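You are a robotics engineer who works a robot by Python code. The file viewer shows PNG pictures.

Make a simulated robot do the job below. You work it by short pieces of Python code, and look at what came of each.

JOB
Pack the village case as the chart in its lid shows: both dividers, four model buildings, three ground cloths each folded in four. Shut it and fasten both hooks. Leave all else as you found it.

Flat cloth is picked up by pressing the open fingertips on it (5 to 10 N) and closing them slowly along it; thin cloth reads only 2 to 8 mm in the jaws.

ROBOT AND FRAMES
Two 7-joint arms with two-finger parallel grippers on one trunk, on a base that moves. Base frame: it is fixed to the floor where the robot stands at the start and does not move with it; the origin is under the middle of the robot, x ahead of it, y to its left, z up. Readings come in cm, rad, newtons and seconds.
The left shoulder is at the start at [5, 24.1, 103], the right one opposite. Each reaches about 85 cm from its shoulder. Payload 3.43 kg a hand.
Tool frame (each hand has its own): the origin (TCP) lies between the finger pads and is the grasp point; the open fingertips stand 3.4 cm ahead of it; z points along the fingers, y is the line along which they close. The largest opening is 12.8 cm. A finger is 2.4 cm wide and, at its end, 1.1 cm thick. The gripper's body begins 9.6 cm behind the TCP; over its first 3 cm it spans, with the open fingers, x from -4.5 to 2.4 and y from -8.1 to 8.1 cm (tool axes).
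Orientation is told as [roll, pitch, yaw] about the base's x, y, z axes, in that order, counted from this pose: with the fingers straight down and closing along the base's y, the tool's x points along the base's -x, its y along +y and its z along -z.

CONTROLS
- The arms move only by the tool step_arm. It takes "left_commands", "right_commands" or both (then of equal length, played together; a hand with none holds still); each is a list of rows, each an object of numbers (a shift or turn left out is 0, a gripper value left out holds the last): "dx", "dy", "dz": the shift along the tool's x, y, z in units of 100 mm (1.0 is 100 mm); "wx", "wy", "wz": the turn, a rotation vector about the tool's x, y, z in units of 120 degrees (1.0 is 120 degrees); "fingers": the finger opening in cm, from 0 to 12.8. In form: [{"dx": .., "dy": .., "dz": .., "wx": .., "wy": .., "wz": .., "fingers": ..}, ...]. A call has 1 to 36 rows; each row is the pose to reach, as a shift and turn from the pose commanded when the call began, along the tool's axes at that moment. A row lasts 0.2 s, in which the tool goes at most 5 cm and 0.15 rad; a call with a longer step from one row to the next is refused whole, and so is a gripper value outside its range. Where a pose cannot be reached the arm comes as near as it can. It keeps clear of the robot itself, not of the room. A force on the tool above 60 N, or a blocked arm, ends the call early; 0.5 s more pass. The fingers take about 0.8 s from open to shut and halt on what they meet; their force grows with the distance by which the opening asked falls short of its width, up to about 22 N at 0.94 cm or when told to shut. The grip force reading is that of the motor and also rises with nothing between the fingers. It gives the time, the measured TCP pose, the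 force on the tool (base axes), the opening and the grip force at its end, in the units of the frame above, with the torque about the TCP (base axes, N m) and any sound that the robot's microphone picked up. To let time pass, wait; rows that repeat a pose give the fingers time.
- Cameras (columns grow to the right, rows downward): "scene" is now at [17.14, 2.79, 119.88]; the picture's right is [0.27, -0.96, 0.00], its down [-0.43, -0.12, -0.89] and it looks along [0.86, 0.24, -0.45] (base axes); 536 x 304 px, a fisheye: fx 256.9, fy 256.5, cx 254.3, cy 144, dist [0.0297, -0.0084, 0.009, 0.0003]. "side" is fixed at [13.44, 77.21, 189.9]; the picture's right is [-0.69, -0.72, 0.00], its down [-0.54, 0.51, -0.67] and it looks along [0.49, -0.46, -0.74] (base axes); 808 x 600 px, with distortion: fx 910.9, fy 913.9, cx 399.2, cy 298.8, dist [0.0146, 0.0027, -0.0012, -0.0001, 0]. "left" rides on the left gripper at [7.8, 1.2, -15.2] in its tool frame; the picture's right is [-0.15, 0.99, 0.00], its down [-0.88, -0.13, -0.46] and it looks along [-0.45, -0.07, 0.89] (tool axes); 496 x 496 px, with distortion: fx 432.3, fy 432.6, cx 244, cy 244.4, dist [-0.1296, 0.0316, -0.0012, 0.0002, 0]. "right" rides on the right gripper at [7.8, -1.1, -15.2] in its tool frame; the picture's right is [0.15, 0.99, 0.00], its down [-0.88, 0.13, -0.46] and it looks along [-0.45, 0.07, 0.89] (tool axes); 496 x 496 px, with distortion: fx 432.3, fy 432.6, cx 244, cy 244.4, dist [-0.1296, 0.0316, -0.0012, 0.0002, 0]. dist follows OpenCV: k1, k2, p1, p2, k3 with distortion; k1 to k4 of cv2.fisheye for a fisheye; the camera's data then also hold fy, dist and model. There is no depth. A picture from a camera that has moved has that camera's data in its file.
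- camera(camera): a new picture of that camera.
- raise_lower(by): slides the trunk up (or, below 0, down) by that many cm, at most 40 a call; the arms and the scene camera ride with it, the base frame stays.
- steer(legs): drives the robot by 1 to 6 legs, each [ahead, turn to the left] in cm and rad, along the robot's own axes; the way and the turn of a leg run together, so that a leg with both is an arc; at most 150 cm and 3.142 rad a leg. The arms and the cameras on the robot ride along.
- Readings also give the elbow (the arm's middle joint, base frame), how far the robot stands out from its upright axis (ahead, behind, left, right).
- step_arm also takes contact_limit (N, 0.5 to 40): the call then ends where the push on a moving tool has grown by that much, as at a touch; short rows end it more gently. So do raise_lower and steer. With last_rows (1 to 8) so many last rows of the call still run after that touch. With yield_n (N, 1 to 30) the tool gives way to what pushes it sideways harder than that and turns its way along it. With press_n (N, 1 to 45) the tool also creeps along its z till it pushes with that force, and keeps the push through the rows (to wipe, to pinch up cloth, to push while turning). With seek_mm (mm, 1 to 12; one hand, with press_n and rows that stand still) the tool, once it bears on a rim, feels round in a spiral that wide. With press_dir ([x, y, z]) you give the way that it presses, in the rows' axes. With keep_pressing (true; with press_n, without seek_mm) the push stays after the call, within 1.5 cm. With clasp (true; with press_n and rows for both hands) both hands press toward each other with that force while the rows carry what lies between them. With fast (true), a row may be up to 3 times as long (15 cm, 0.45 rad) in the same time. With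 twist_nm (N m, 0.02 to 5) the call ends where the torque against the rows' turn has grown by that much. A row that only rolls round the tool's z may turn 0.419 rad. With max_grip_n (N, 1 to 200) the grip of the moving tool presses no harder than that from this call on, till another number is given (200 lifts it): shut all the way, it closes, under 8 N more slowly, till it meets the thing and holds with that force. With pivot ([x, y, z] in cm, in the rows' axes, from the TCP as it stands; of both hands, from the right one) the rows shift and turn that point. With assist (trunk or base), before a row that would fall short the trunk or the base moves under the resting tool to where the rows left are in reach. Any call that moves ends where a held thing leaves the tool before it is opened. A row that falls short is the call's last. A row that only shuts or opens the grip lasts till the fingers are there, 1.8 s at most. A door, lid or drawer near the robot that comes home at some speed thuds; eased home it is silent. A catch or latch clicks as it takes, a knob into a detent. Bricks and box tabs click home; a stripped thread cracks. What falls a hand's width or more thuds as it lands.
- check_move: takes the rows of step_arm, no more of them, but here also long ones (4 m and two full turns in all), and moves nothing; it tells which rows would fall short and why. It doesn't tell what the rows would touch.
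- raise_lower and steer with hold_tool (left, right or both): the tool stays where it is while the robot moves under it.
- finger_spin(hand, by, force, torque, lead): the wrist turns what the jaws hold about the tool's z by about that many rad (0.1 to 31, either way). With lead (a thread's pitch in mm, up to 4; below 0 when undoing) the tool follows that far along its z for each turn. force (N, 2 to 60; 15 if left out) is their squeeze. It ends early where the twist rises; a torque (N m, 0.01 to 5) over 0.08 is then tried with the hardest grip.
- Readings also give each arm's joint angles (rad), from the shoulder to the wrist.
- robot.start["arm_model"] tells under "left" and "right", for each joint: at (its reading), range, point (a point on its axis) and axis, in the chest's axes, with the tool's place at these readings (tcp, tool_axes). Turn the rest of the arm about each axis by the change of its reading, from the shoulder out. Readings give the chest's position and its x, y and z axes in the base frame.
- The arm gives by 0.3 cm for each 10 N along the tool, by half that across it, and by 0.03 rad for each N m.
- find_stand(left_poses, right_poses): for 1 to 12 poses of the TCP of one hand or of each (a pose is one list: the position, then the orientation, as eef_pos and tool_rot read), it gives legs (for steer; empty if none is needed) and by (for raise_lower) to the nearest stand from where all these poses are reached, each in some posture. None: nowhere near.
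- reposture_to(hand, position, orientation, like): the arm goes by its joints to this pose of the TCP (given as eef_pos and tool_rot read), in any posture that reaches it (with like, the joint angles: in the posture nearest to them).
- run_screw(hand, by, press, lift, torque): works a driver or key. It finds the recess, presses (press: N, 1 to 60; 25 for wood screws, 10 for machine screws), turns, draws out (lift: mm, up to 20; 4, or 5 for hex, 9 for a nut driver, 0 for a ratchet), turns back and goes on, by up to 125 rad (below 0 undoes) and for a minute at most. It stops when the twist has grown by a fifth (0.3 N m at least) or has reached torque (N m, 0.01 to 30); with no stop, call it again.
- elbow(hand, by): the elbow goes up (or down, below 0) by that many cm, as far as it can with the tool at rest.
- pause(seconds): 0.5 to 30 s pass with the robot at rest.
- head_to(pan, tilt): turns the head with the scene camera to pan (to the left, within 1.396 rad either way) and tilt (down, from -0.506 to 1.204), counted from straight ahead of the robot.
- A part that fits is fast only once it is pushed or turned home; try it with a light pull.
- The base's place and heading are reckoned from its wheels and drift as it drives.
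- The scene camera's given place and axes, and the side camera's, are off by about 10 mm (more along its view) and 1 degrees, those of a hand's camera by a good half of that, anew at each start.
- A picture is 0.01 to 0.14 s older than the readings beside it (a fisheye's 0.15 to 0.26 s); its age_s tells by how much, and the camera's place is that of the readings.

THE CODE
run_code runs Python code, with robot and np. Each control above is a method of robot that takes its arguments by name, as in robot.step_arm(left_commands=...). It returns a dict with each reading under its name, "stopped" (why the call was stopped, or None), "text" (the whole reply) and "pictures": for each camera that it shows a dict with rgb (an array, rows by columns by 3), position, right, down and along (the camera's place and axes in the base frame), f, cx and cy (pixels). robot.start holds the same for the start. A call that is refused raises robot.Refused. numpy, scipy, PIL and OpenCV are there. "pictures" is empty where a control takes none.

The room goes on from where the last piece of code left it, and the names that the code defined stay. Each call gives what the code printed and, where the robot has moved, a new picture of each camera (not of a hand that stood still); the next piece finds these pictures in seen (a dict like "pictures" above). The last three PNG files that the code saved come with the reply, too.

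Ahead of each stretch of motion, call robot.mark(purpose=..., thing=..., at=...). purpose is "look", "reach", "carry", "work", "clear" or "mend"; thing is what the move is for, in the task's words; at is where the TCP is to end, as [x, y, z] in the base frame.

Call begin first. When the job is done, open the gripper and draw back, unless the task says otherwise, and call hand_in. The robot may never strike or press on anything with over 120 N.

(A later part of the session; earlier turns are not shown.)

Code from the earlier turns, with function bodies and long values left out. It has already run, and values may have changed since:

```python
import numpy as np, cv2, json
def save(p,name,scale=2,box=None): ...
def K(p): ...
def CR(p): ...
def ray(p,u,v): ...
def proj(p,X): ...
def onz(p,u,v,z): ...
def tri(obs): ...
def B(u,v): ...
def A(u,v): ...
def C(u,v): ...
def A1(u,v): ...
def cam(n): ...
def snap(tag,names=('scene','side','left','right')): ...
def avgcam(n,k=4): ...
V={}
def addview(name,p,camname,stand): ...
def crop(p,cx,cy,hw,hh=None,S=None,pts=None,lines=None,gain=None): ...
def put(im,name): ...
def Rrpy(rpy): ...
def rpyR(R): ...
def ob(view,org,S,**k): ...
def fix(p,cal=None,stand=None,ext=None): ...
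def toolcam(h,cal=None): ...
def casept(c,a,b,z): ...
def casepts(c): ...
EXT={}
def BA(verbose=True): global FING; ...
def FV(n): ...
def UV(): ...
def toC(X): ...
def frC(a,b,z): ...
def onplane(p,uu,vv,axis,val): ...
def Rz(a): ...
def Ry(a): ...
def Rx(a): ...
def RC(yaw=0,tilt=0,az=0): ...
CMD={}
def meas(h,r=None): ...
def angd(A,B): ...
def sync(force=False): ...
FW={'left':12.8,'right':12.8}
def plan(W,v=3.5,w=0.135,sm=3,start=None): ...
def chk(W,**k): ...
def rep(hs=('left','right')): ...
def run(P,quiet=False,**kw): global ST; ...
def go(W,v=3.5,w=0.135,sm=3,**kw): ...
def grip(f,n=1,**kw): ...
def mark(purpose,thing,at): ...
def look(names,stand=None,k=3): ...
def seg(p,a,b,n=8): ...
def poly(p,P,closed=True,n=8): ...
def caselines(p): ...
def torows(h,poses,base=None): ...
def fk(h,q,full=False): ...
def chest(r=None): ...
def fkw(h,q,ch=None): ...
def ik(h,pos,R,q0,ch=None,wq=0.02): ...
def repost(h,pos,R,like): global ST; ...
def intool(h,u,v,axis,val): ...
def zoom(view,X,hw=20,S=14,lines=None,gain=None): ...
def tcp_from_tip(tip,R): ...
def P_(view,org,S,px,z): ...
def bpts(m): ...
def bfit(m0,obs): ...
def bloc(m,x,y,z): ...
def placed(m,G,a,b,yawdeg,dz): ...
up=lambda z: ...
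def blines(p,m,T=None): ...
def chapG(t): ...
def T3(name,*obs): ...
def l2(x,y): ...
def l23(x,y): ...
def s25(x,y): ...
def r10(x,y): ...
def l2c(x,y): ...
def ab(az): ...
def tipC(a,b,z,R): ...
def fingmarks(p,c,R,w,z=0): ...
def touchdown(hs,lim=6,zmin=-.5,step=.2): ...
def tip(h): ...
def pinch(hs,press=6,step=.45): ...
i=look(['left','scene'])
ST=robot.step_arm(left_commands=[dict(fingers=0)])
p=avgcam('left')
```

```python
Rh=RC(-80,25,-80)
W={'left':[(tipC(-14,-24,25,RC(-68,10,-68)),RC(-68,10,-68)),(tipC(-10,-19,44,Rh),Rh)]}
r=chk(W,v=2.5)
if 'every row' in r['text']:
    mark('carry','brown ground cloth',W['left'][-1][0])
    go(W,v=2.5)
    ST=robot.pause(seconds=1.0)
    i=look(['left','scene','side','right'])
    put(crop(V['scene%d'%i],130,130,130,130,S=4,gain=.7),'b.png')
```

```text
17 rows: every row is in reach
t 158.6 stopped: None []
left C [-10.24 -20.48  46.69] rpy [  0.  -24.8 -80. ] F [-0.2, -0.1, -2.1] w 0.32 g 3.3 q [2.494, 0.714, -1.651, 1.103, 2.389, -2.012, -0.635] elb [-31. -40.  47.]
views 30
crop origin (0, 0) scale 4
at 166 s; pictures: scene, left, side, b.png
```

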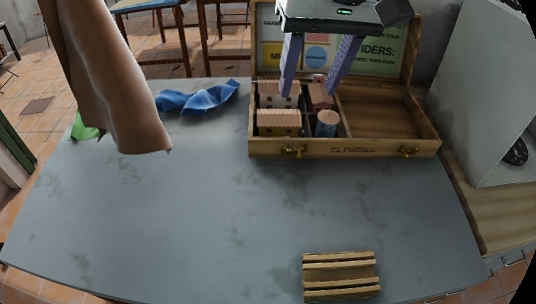

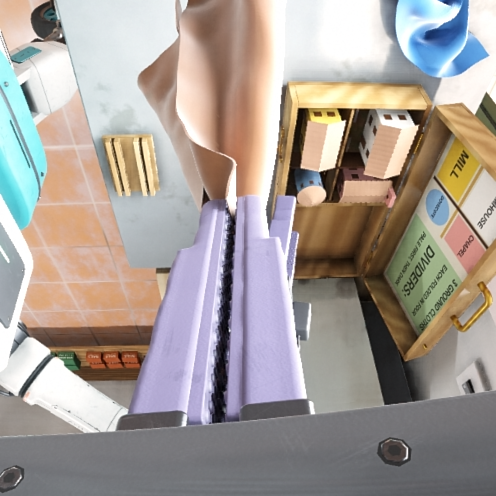

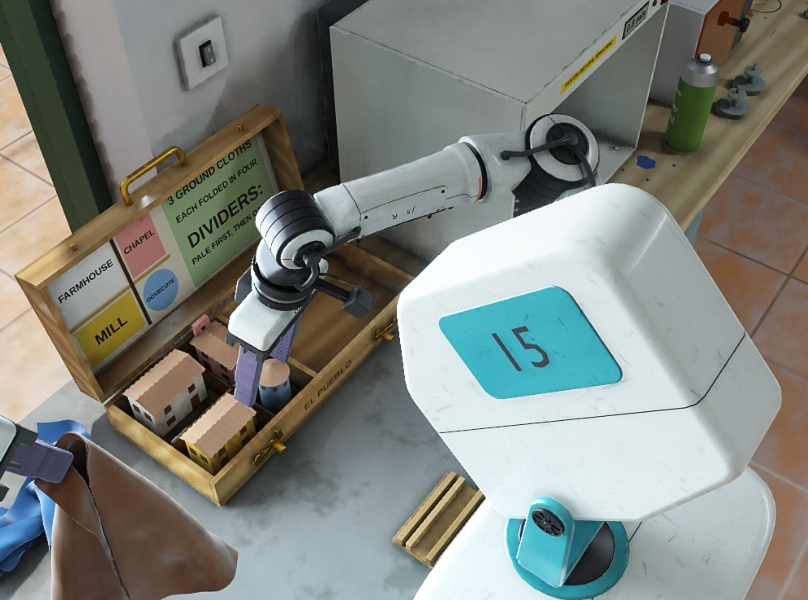

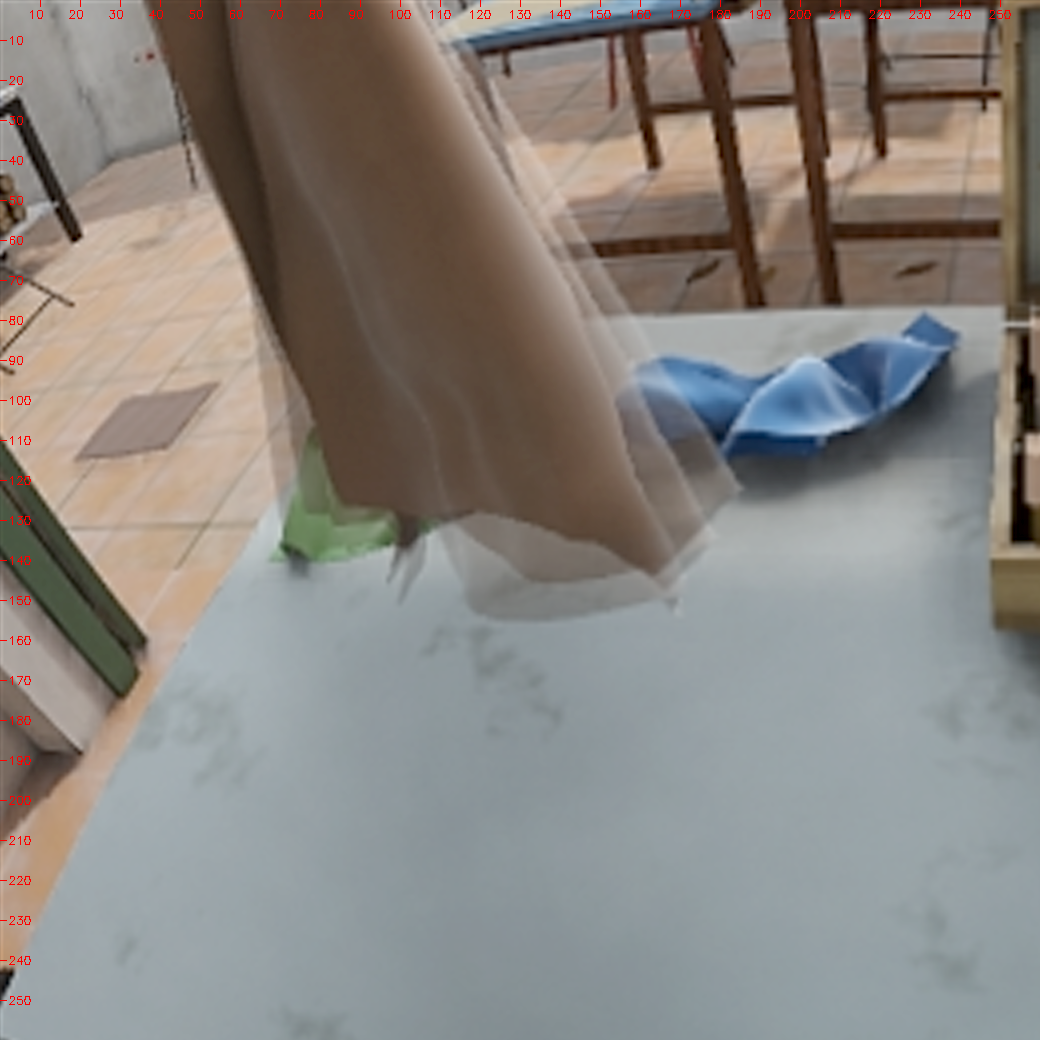

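```python
ims=[];
for k in range(6):
    r=robot.camera(camera='scene'); ims.append(crop(r['pictures']['scene'],120,95,90,95,S=3,gain=.7))
put(np.vstack([np.hstack(ims[:3]),np.hstack(ims[3:])]),'a.png')
ims=[]
for k in range(4):
    r=robot.camera(camera='side'); ims.append(crop(r['pictures']['side'],140,510,140,90,S=2.5 if False else 2,gain=.8))
put(np.vstack([np.hstack(ims[:2]),np.hstack(ims[2:])]),'b.png'); print(r['text'][:80])
```

```text
crop origin (30, 0) scale 3
crop origin (30, 0) scale 3
crop origin (30, 0) scale 3
crop origin (30, 0) scale 3
crop origin (30, 0) scale 3
crop origin (30, 0) scale 3
crop origin (0, 420) scale 2
crop origin (0, 420) scale 2
crop origin (0, 420) scale 2
crop origin (0, 420) scale 2
taken
at 168 s; pictures: a.png, b.png
```

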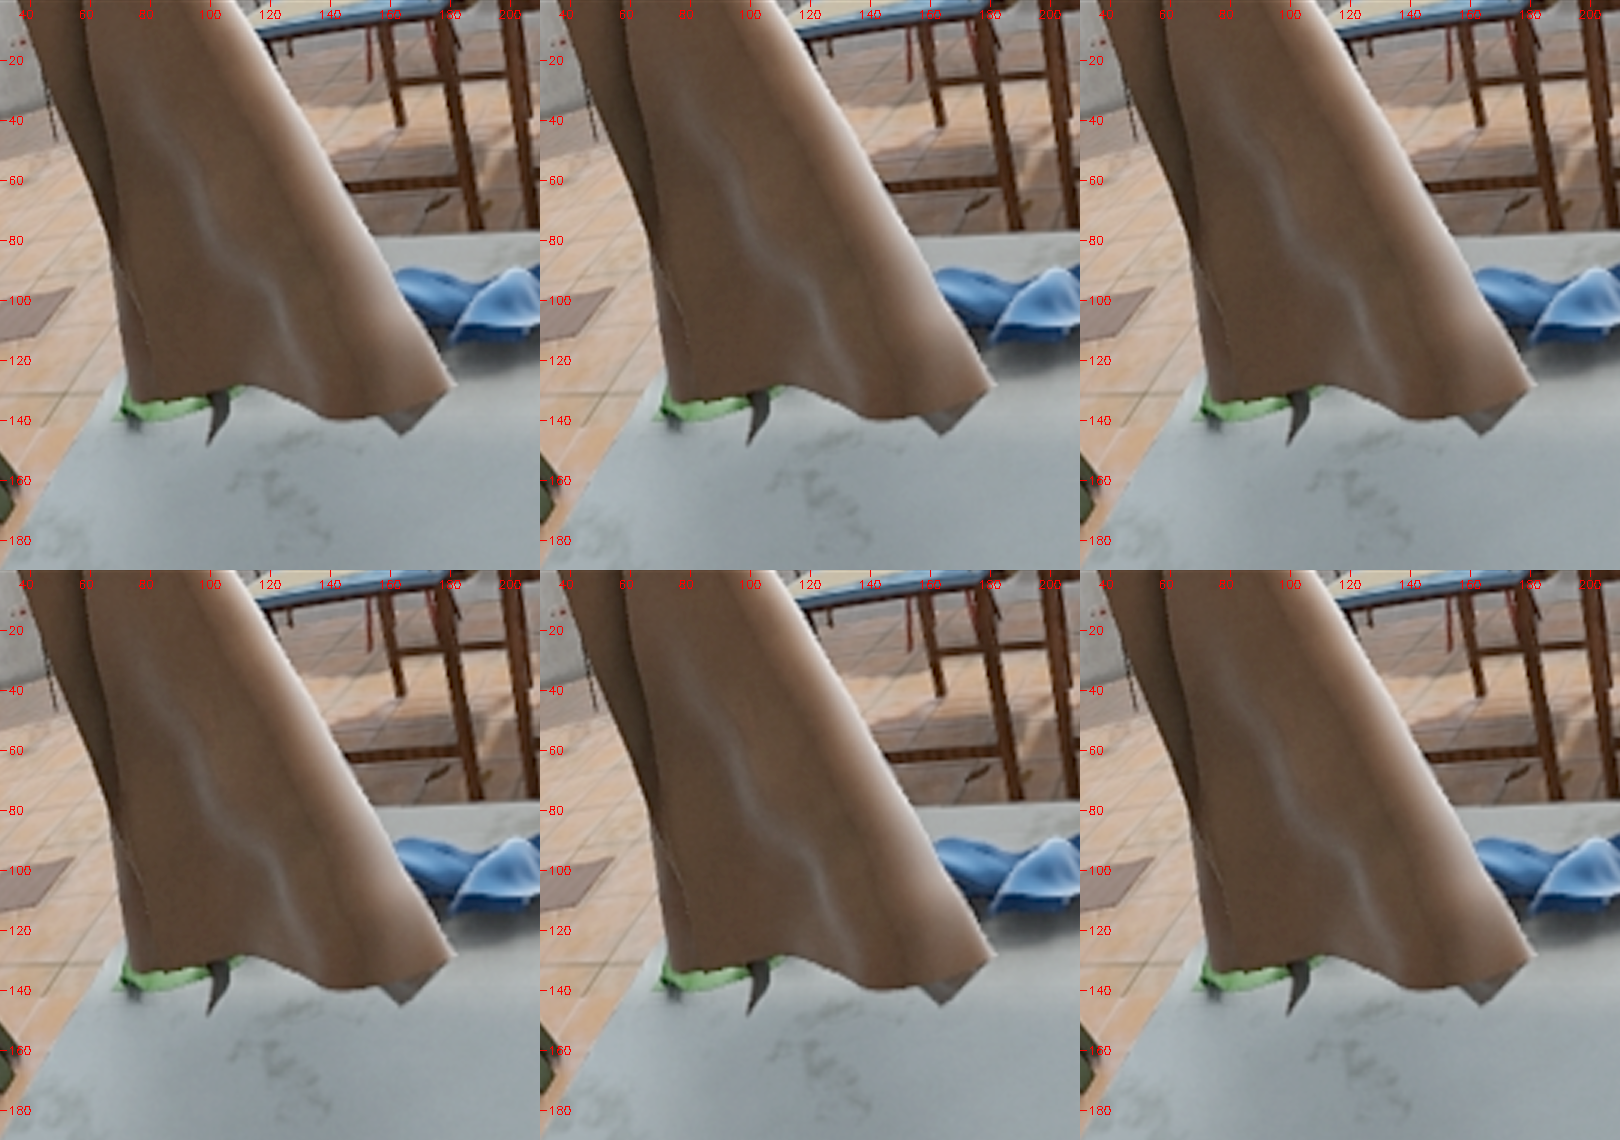

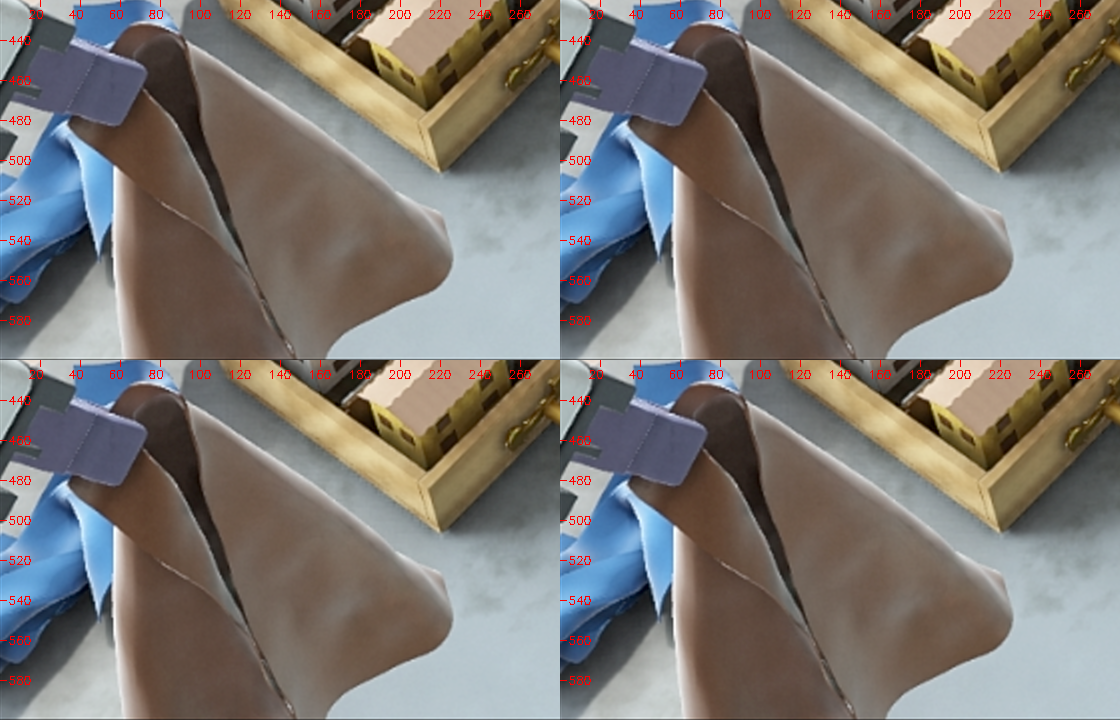

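```python
i=look(['left','scene','side','right']); EXT['side%d'%i]=EXT['side1']
put(crop(V['scene%d'%i],115,85,80,85,S=7,gain=.55),'a.png')
put(crop(V['left%d'%i],220,110,110,110,S=5,gain=1.2),'b.png')
save(V['right%d'%i],'c.png',2)
```

```text
views 31
crop origin (35, 0) scale 7
crop origin (110, 0) scale 5
at 168 s; pictures: a.png, b.png, c.png
```

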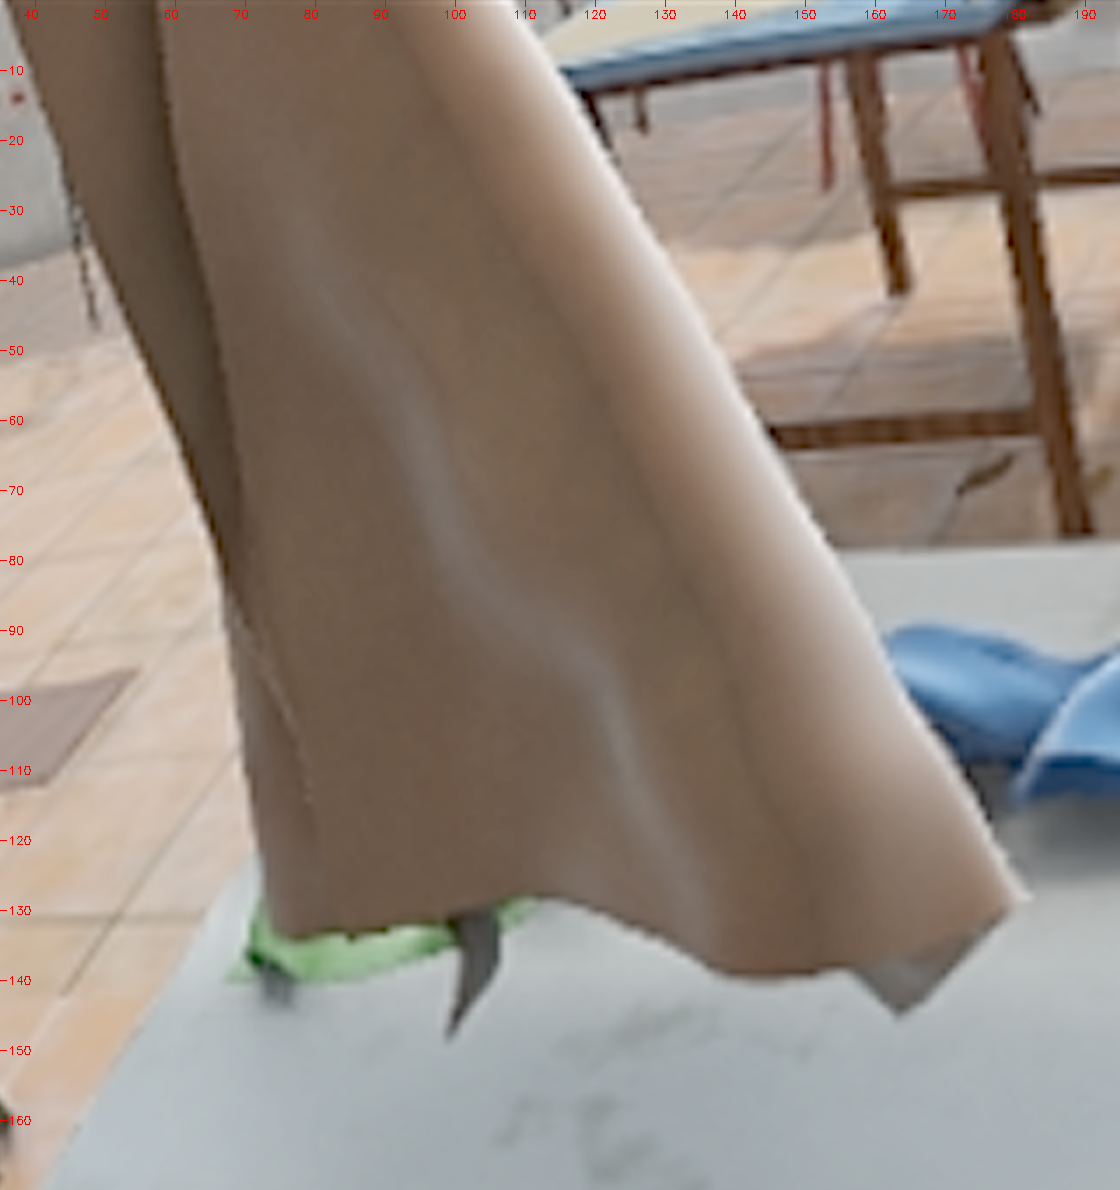

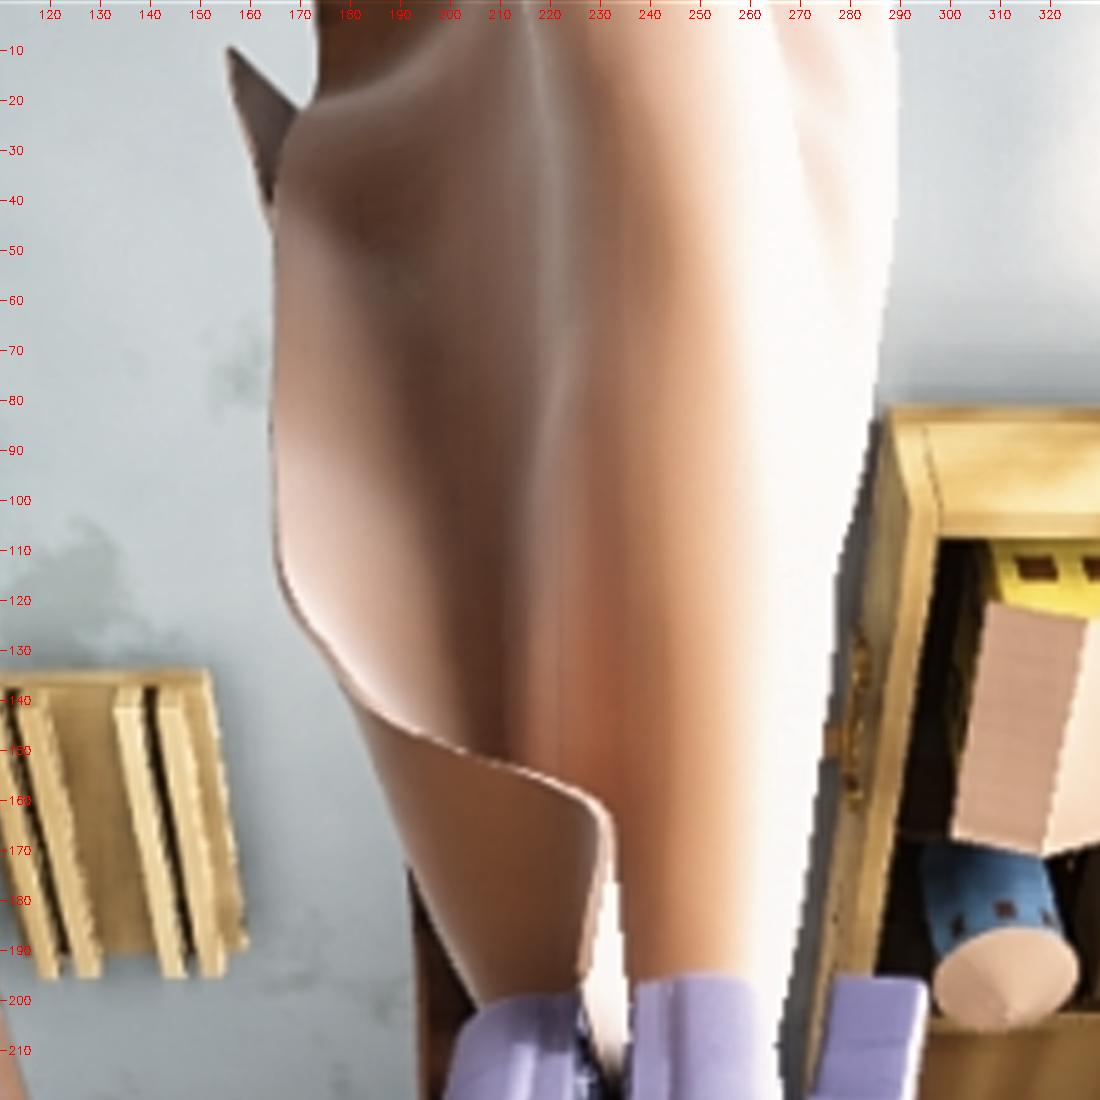

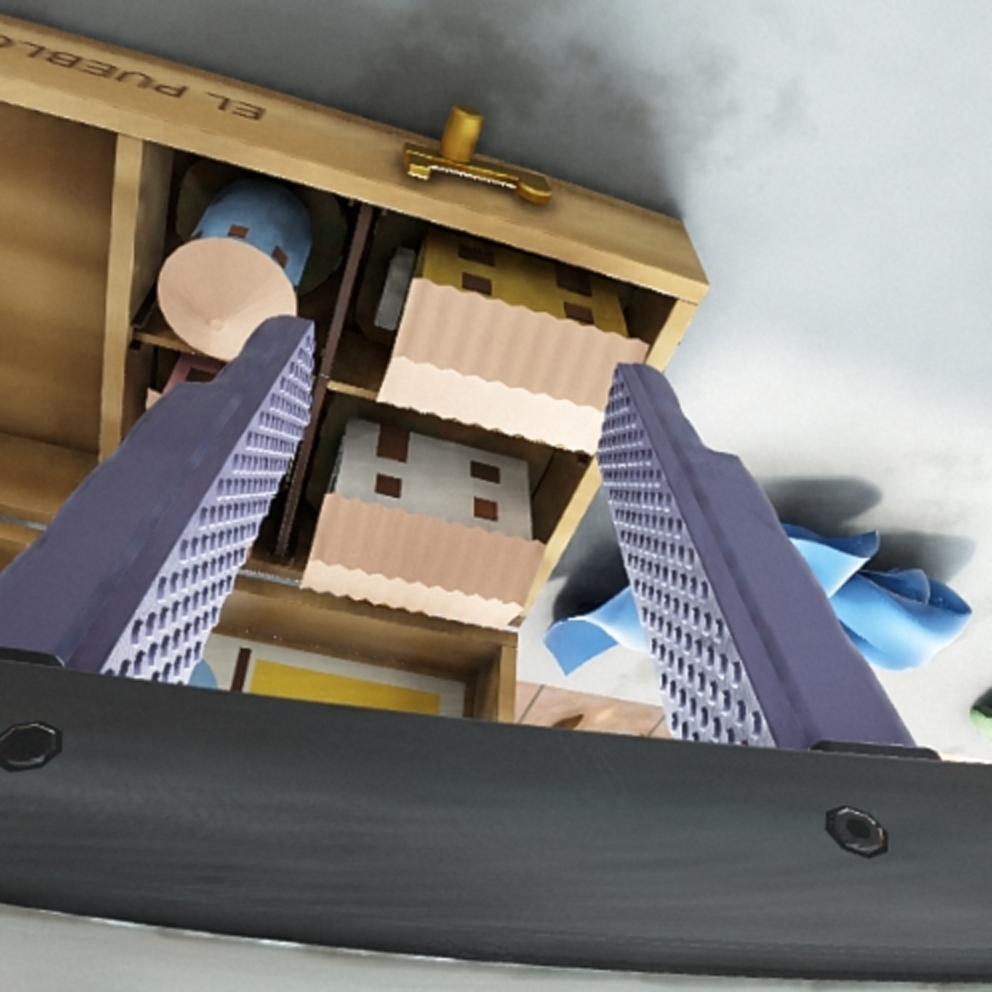

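```python
for px in [(99,148.5),(80,133),(74,132),(163.5,145.3)]:
    c=T3(str(px),('left31',155.6,9.3),('scene31',*px)); print('  dist from grip',np.linalg.norm(c-tip('left')).round(1))
T3('fold tip',('side31',222,527),('scene31',182,128))
p=FV('scene31')
for px in [(99,148.5),(80,133),(163.5,145.3)]:
    d=ray(p,*px); print(px,[(toC(p['position']+t*d).round(0).tolist(),round(np.linalg.norm(toC(p['position']+t*d)-tip('left')))) for t in (34,38,42,46,50,54,58)])
```

```text
(99, 148.5) [-15.4 -18.4  19.2] [0.02 0.02]
  dist from grip 25.2
(80, 133) [-15.2 -19.8  22.2] [0.31 0.31]
  dist from grip 22.3
(74, 132) [-15.4 -20.2  22.7] [0.56 0.56]
  dist from grip 21.8
(163.5, 145.3) [-13.7 -13.7  14.9] [3.55 3.55]
  dist from grip 29.6
fold tip [-11.7  -7.7  19. ] [0.25 0.25]
(99, 148.5) [([-16.0, -17.0, 20.0], 24), ([-14.0, -20.0, 18.0], 26), ([-12.0, -22.0, 16.0], 28), ([-10.0, -24.0, 13.0], 31), ([-8.0, -27.0, 11.0], 34), ([-6.0, -29.0, 8.0], 37), ([-3.0, -31.0, 6.0], 40)]
(80, 133) [([-16.0, -19.0, 23.0], 22), ([-14.0, -22.0, 21.0], 24), ([-12.0, -24.0, 18.0], 26), ([-9.0, -27.0, 16.0], 29), ([-7.0, -30.0, 14.0], 31), ([-5.0, -32.0, 12.0], 35), ([-3.0, -35.0, 10.0], 38)]
(163.5, 145.3) [([-13.0, -10.0, 18.0], 28), ([-11.0, -11.0, 15.0], 30), ([-8.0, -13.0, 12.0], 32), ([-6.0, -14.0, 10.0], 35), ([-3.0, -16.0, 7.0], 38), ([-1.0, -17.0, 4.0], 41), ([2.0, -19.0, 1.0], 44)]
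at 168 s; pictures: none, as the robot has not moved
```

```python
Rh=RC(15,22,15); Rr=RC(-100,72,80)
W={'left':[(tipC(-9,-19,42,Rh),Rh)],'right':[(tipC(-11.5,2,20,Rr),Rr,4.5)]}
r=chk(W,w=.1)
if 'every row' in r['text']:
    mark('reach','brown ground cloth',W['right'][-1][0])
    go(W,w=.1,sm=5)
    def settle(n='scene',tol=1.2,maxn=25):
        a=cam(n)['rgb'].astype(float)
        for k in range(maxn):
            b=cam(n)['rgb'].astype(float); d=np.abs(cv2.GaussianBlur(a-b,(0,0),1.5)).max(2); a=b
            if (d>14).sum()<15: break
        print('settled after',k+1)
    settle()
    i=look(['left','scene','side','right']); EXT['side%d'%i]=EXT['side1']
    put(crop(V['scene%d'%i],125,100,90,100,S=6,gain=.55),'a.png')
    save(V['right%d'%i],'c.png',2)
```

```text
25 rows: every row is in reach
t 174.1 stopped: None []
left C [-10.2  -18.71  44.73] rpy [ -0.2 -22.   15.1] F [-0.1, 0.6, -2.5] w 0.32 g 3.2 q [2.808, 0.576, -1.986, 1.456, 2.183, -1.829, 1.031] elb [-36. -36.  52.]
right C [-12.01   5.17  20.83] rpy [  0.3  71.8 -99.8] F [1.4, 0.3, 0.7] w 4.5 g 0.1 q [1.777, 1.073, -1.761, 2.231, -0.73, 0.356, -0.82] elb [-30.  54.  30.]
settled after 1
views 32
crop origin (35, 0) scale 6
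at 174 s; pictures: scene, right, left, side, a.png, c.png
```

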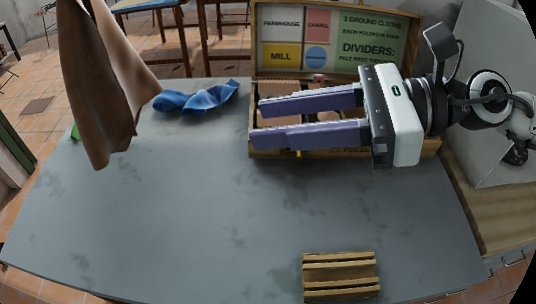

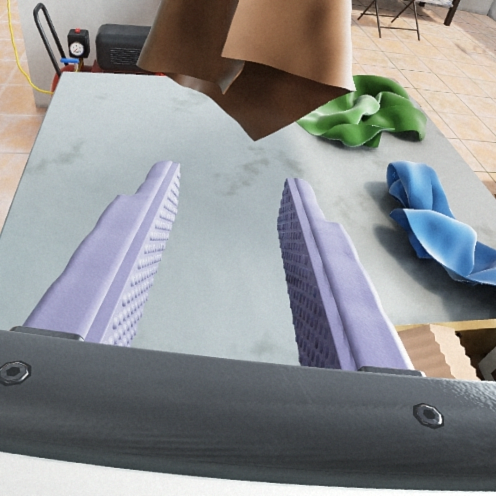

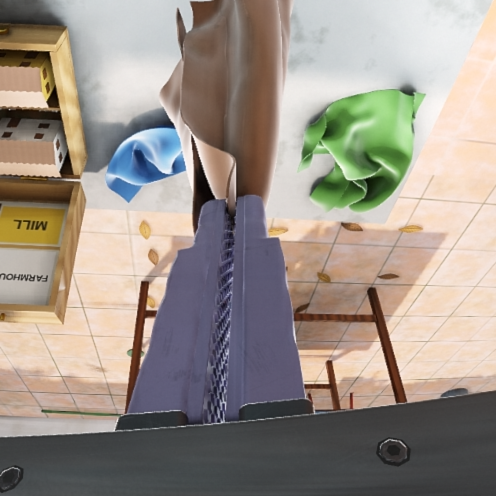

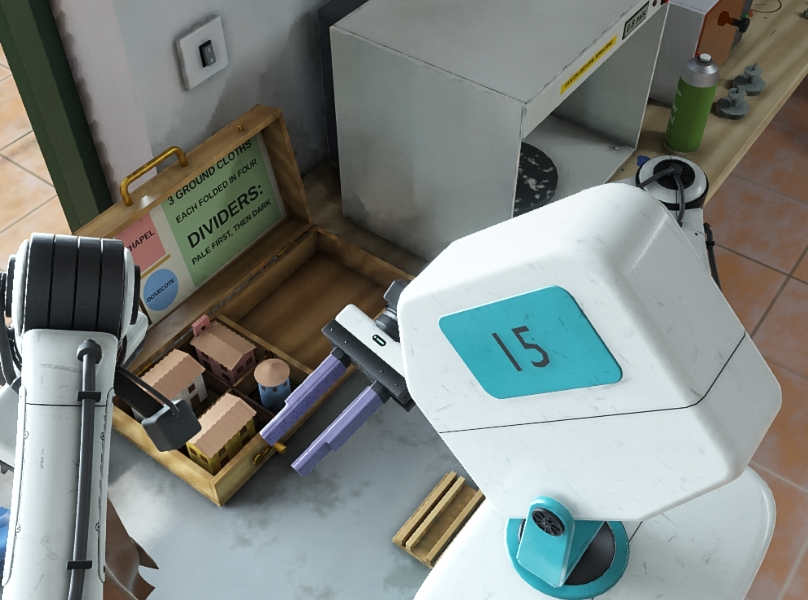

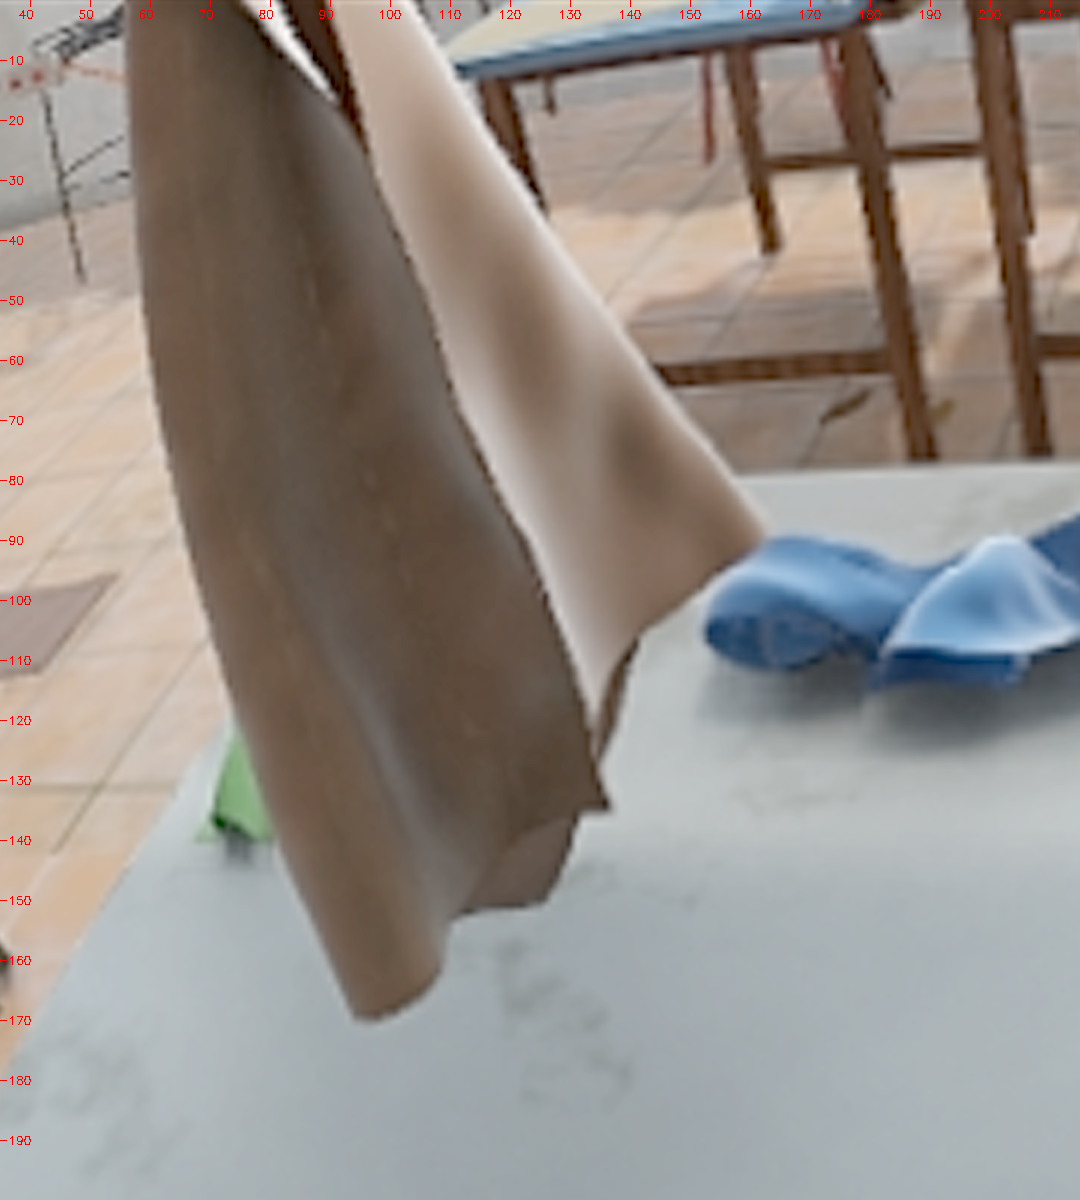

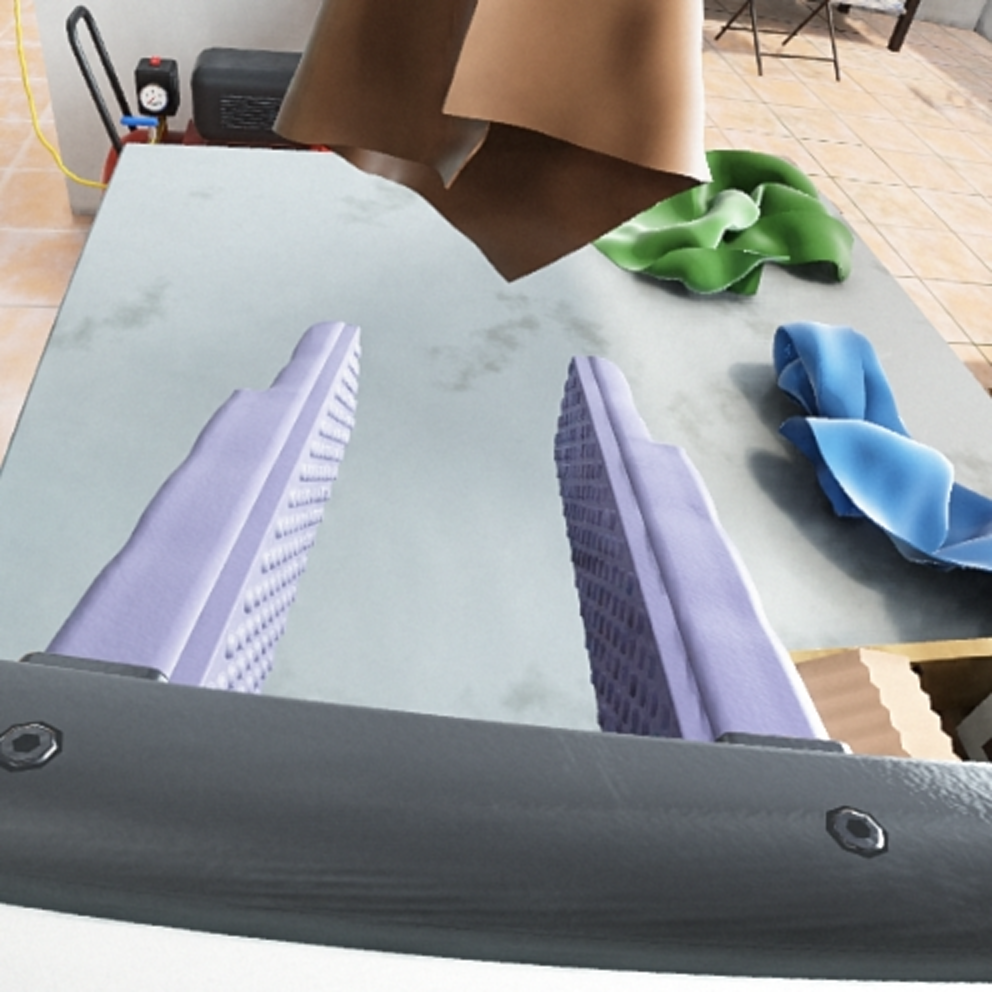

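```python
for n,rp in dict(B=(221.5,56.5),C=(223,93.5),D=(255,141)).items():
    for sp in [(136.5,135),(125,150.5),(110.5,152.5)]: T3(n+str(sp),('right32',*rp),('scene32',*sp))
    T3(n+' left',('right32',*rp),('left32',177.5,8)); T3(n+' side',('right32',*rp),('side32',159,568)); T3(n+' side2',('right32',*rp),('side32',155,588))
put(np.hstack([crop(V['right32'],245,70,70,70,S=5,gain=.7),crop(V['left32'],200,70,60,70,S=5,gain=.9),crop(V['side32'],135,550,35,50,S=7,gain=.7)]),'a.png')
```

```text
B(136.5, 135) [-10.7 -15.   18.4] [0.98 0.98]
B(125, 150.5) [-10.9 -17.7  16.7] [1.85 1.85]
B(110.5, 152.5) [-10.4 -21.2  15.3] [1.75 1.75]
B left [-10.1 -15.   19.3] [0.11 0.11]
B side [-10.2 -15.   19.3] [0.01 0.01]
B side2 [-10.4 -16.6  18.4] [0.5 0.5]
C(136.5, 135) [ -9.5 -16.1  15.8] [0.08 0.08]
C(125, 150.5) [ -9.5 -19.4  13.4] [0.76 0.76]
C(110.5, 152.5) [ -8.7 -23.4  11.6] [0.52 0.52]
C left [ -9.4 -14.9  16.5] [0.41 0.41]
C side [ -9.4 -14.5  16.8] [0.49 0.49]
C side2 [ -9.6 -16.   15.8] [0. 0.]
D(136.5, 135) [ -5.  -19.4  10.2] [0.96 0.96]
D(125, 150.5) [ -4.1 -24.3   6.2] [0.06 0.06]
D(110.5, 152.5) [ -2.5 -29.8   3.1] [0.47 0.47]
D left [ -6.9 -14.6  12.2] [0.39 0.39]
D side [ -6.8 -13.6  13. ] [0.03 0.03]
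D side2 [ -6.9 -15.2  11.7] [0.52 0.52]
crop origin (175, 0) scale 5
crop origin (140, 0) scale 5
crop origin (100, 500) scale 7
at 174 s; pictures: a.png
```

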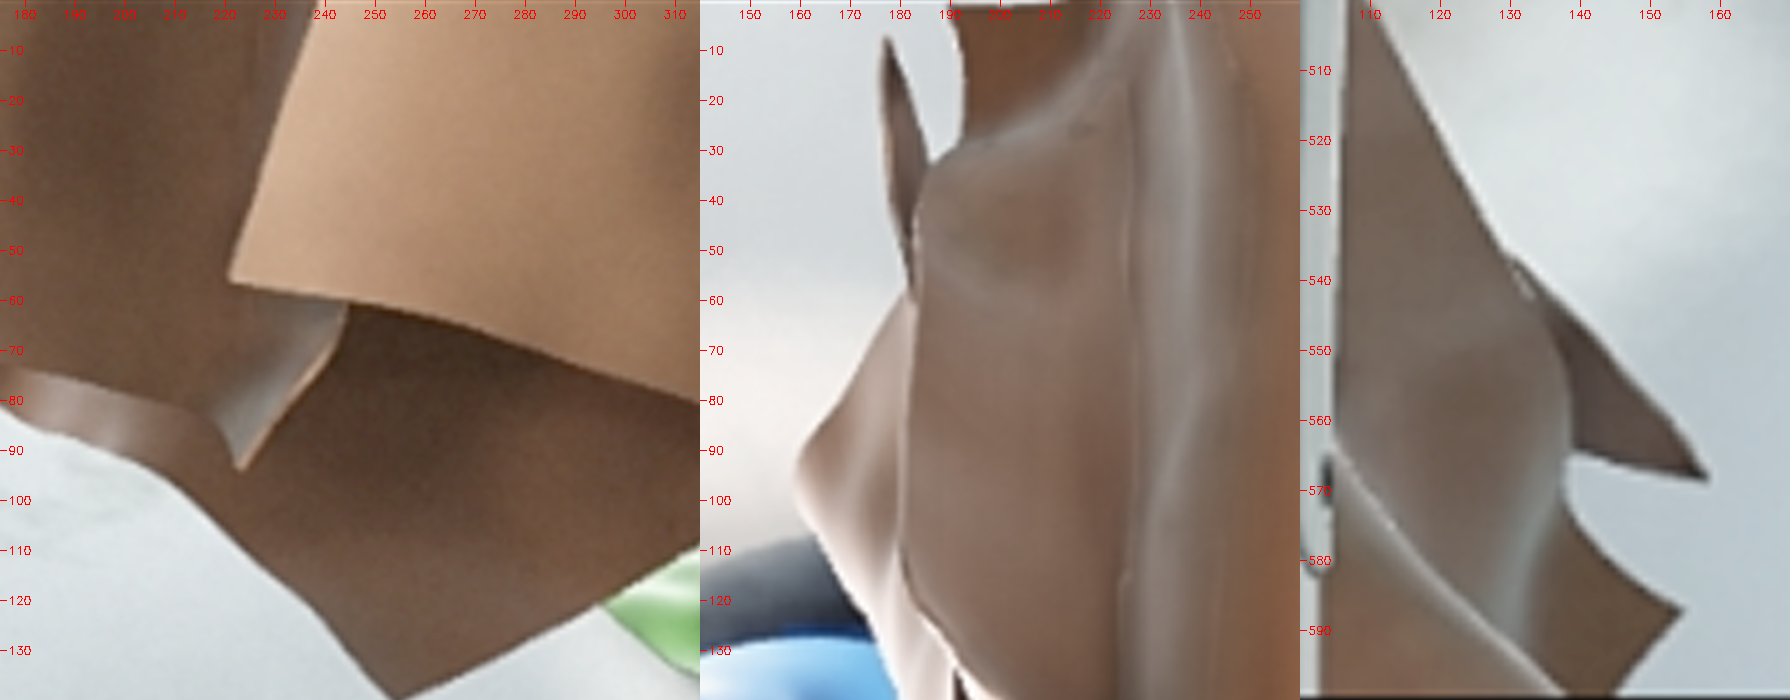

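```python
i=look(['scene','side','left','right']); EXT['side%d'%i]=EXT['side1']
save(V['scene%d'%i],'a.png',2); save(V['side%d'%i],'b.png',1.4); save(V['right%d'%i],'c.png',2)
rep()
```

```text
views 33
t 174.1 stopped: None []
left C [-10.2  -18.71  44.73] rpy [ -0.2 -22.   15.1] F [-0.1, 0.6, -2.5] w 0.32 g 3.2 q [2.808, 0.576, -1.986, 1.456, 2.183, -1.829, 1.031] elb [-36. -36.  52.]
right C [-12.01   5.17  20.83] rpy [  0.3  71.8 -99.8] F [1.4, 0.3, 0.7] w 4.5 g 0.1 q [1.777, 1.073, -1.761, 2.231, -0.73, 0.356, -0.82] elb [-30.  54.  30.]
at 174 s; pictures: a.png, b.png, c.png
```

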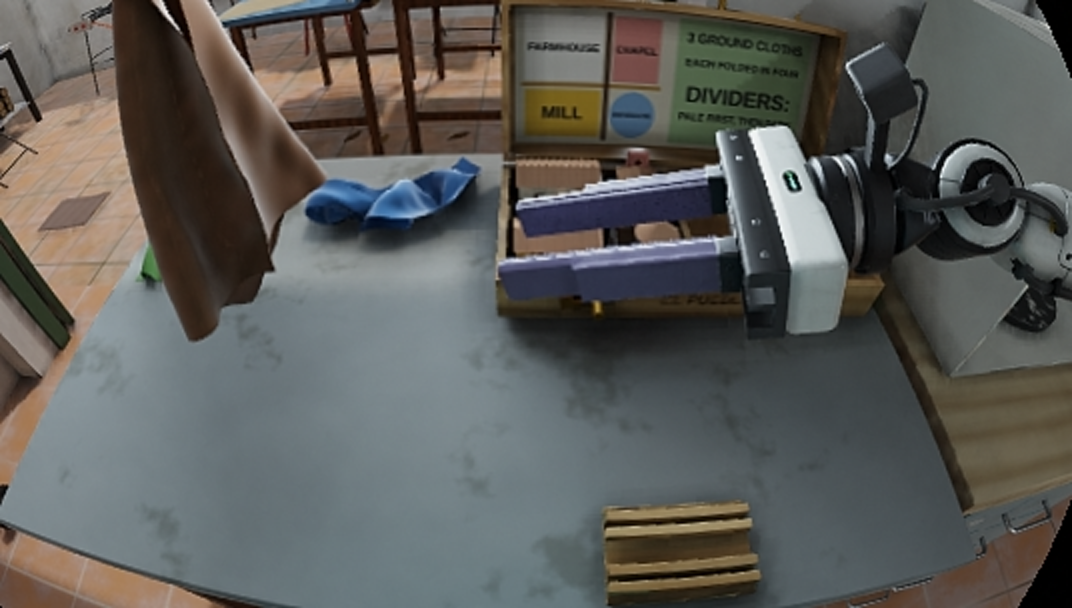

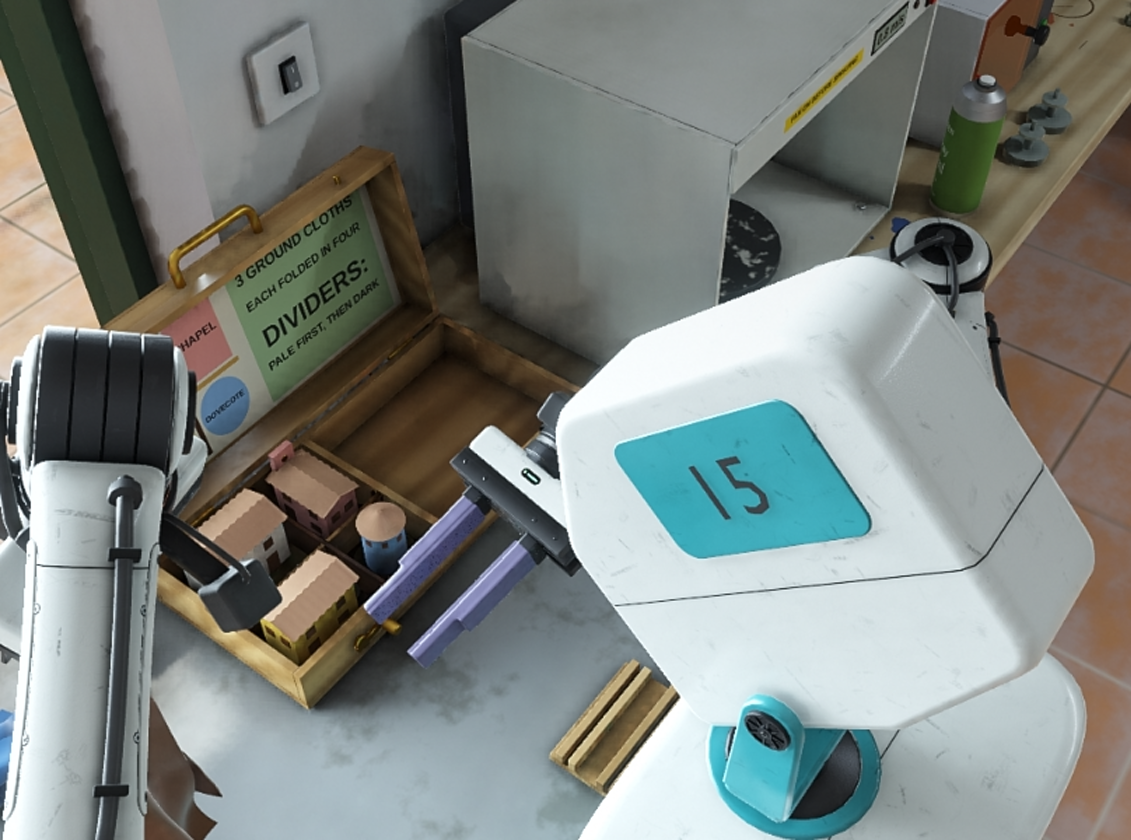

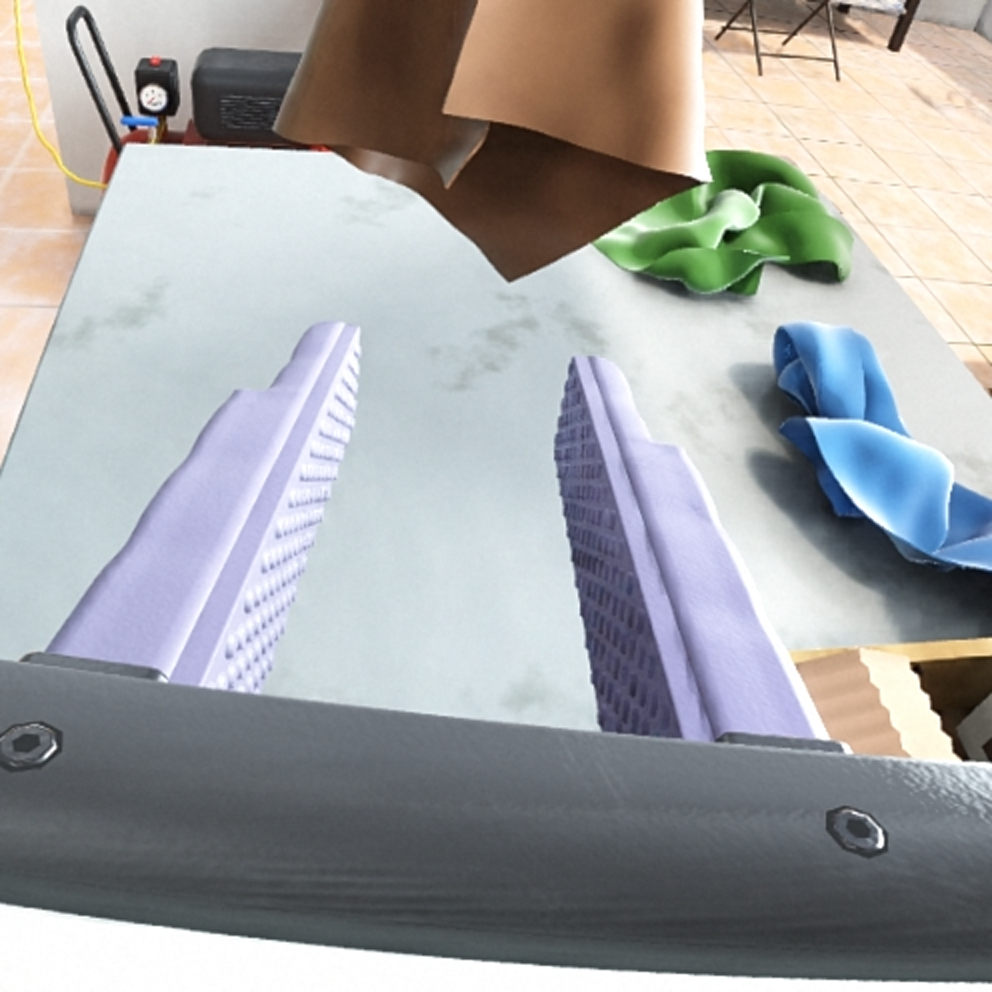

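```python
Bc=np.array([-10.2,-15,19.3]);Cc=np.array([-9.6,-16,15.8]);Dc=np.array([-4.1,-24.3,6.2])
P3=[frC(*x) for x in (Bc,Cc,Dc)]
p=FV('scene33'); put(crop(p,115,90,70,90,S=6,pts=proj(p,P3),gain=.6),'a.png')
p=FV('right33'); put(crop(p,250,75,120,75,S=5,pts=proj(p,P3),gain=.6),'b.png')
p=FV('left33'); put(crop(p,248,248,248,248,S=2,pts=proj(p,P3),gain=.7),'c.png')
print(toC(FV('scene33')['position']),toC(FV('right33')['position']),toC(FV('left33')['position']))
```

```text
crop origin (45, 0) scale 6
crop origin (130, 0) scale 5
crop origin (0, 0) scale 2
[-34.97991675   2.46360086  40.85381586] [-14.54915777  16.61315825  32.11059515] [-22.96357458 -17.07512481  55.11844352]
at 174 s; pictures: a.png, b.png, c.png
```

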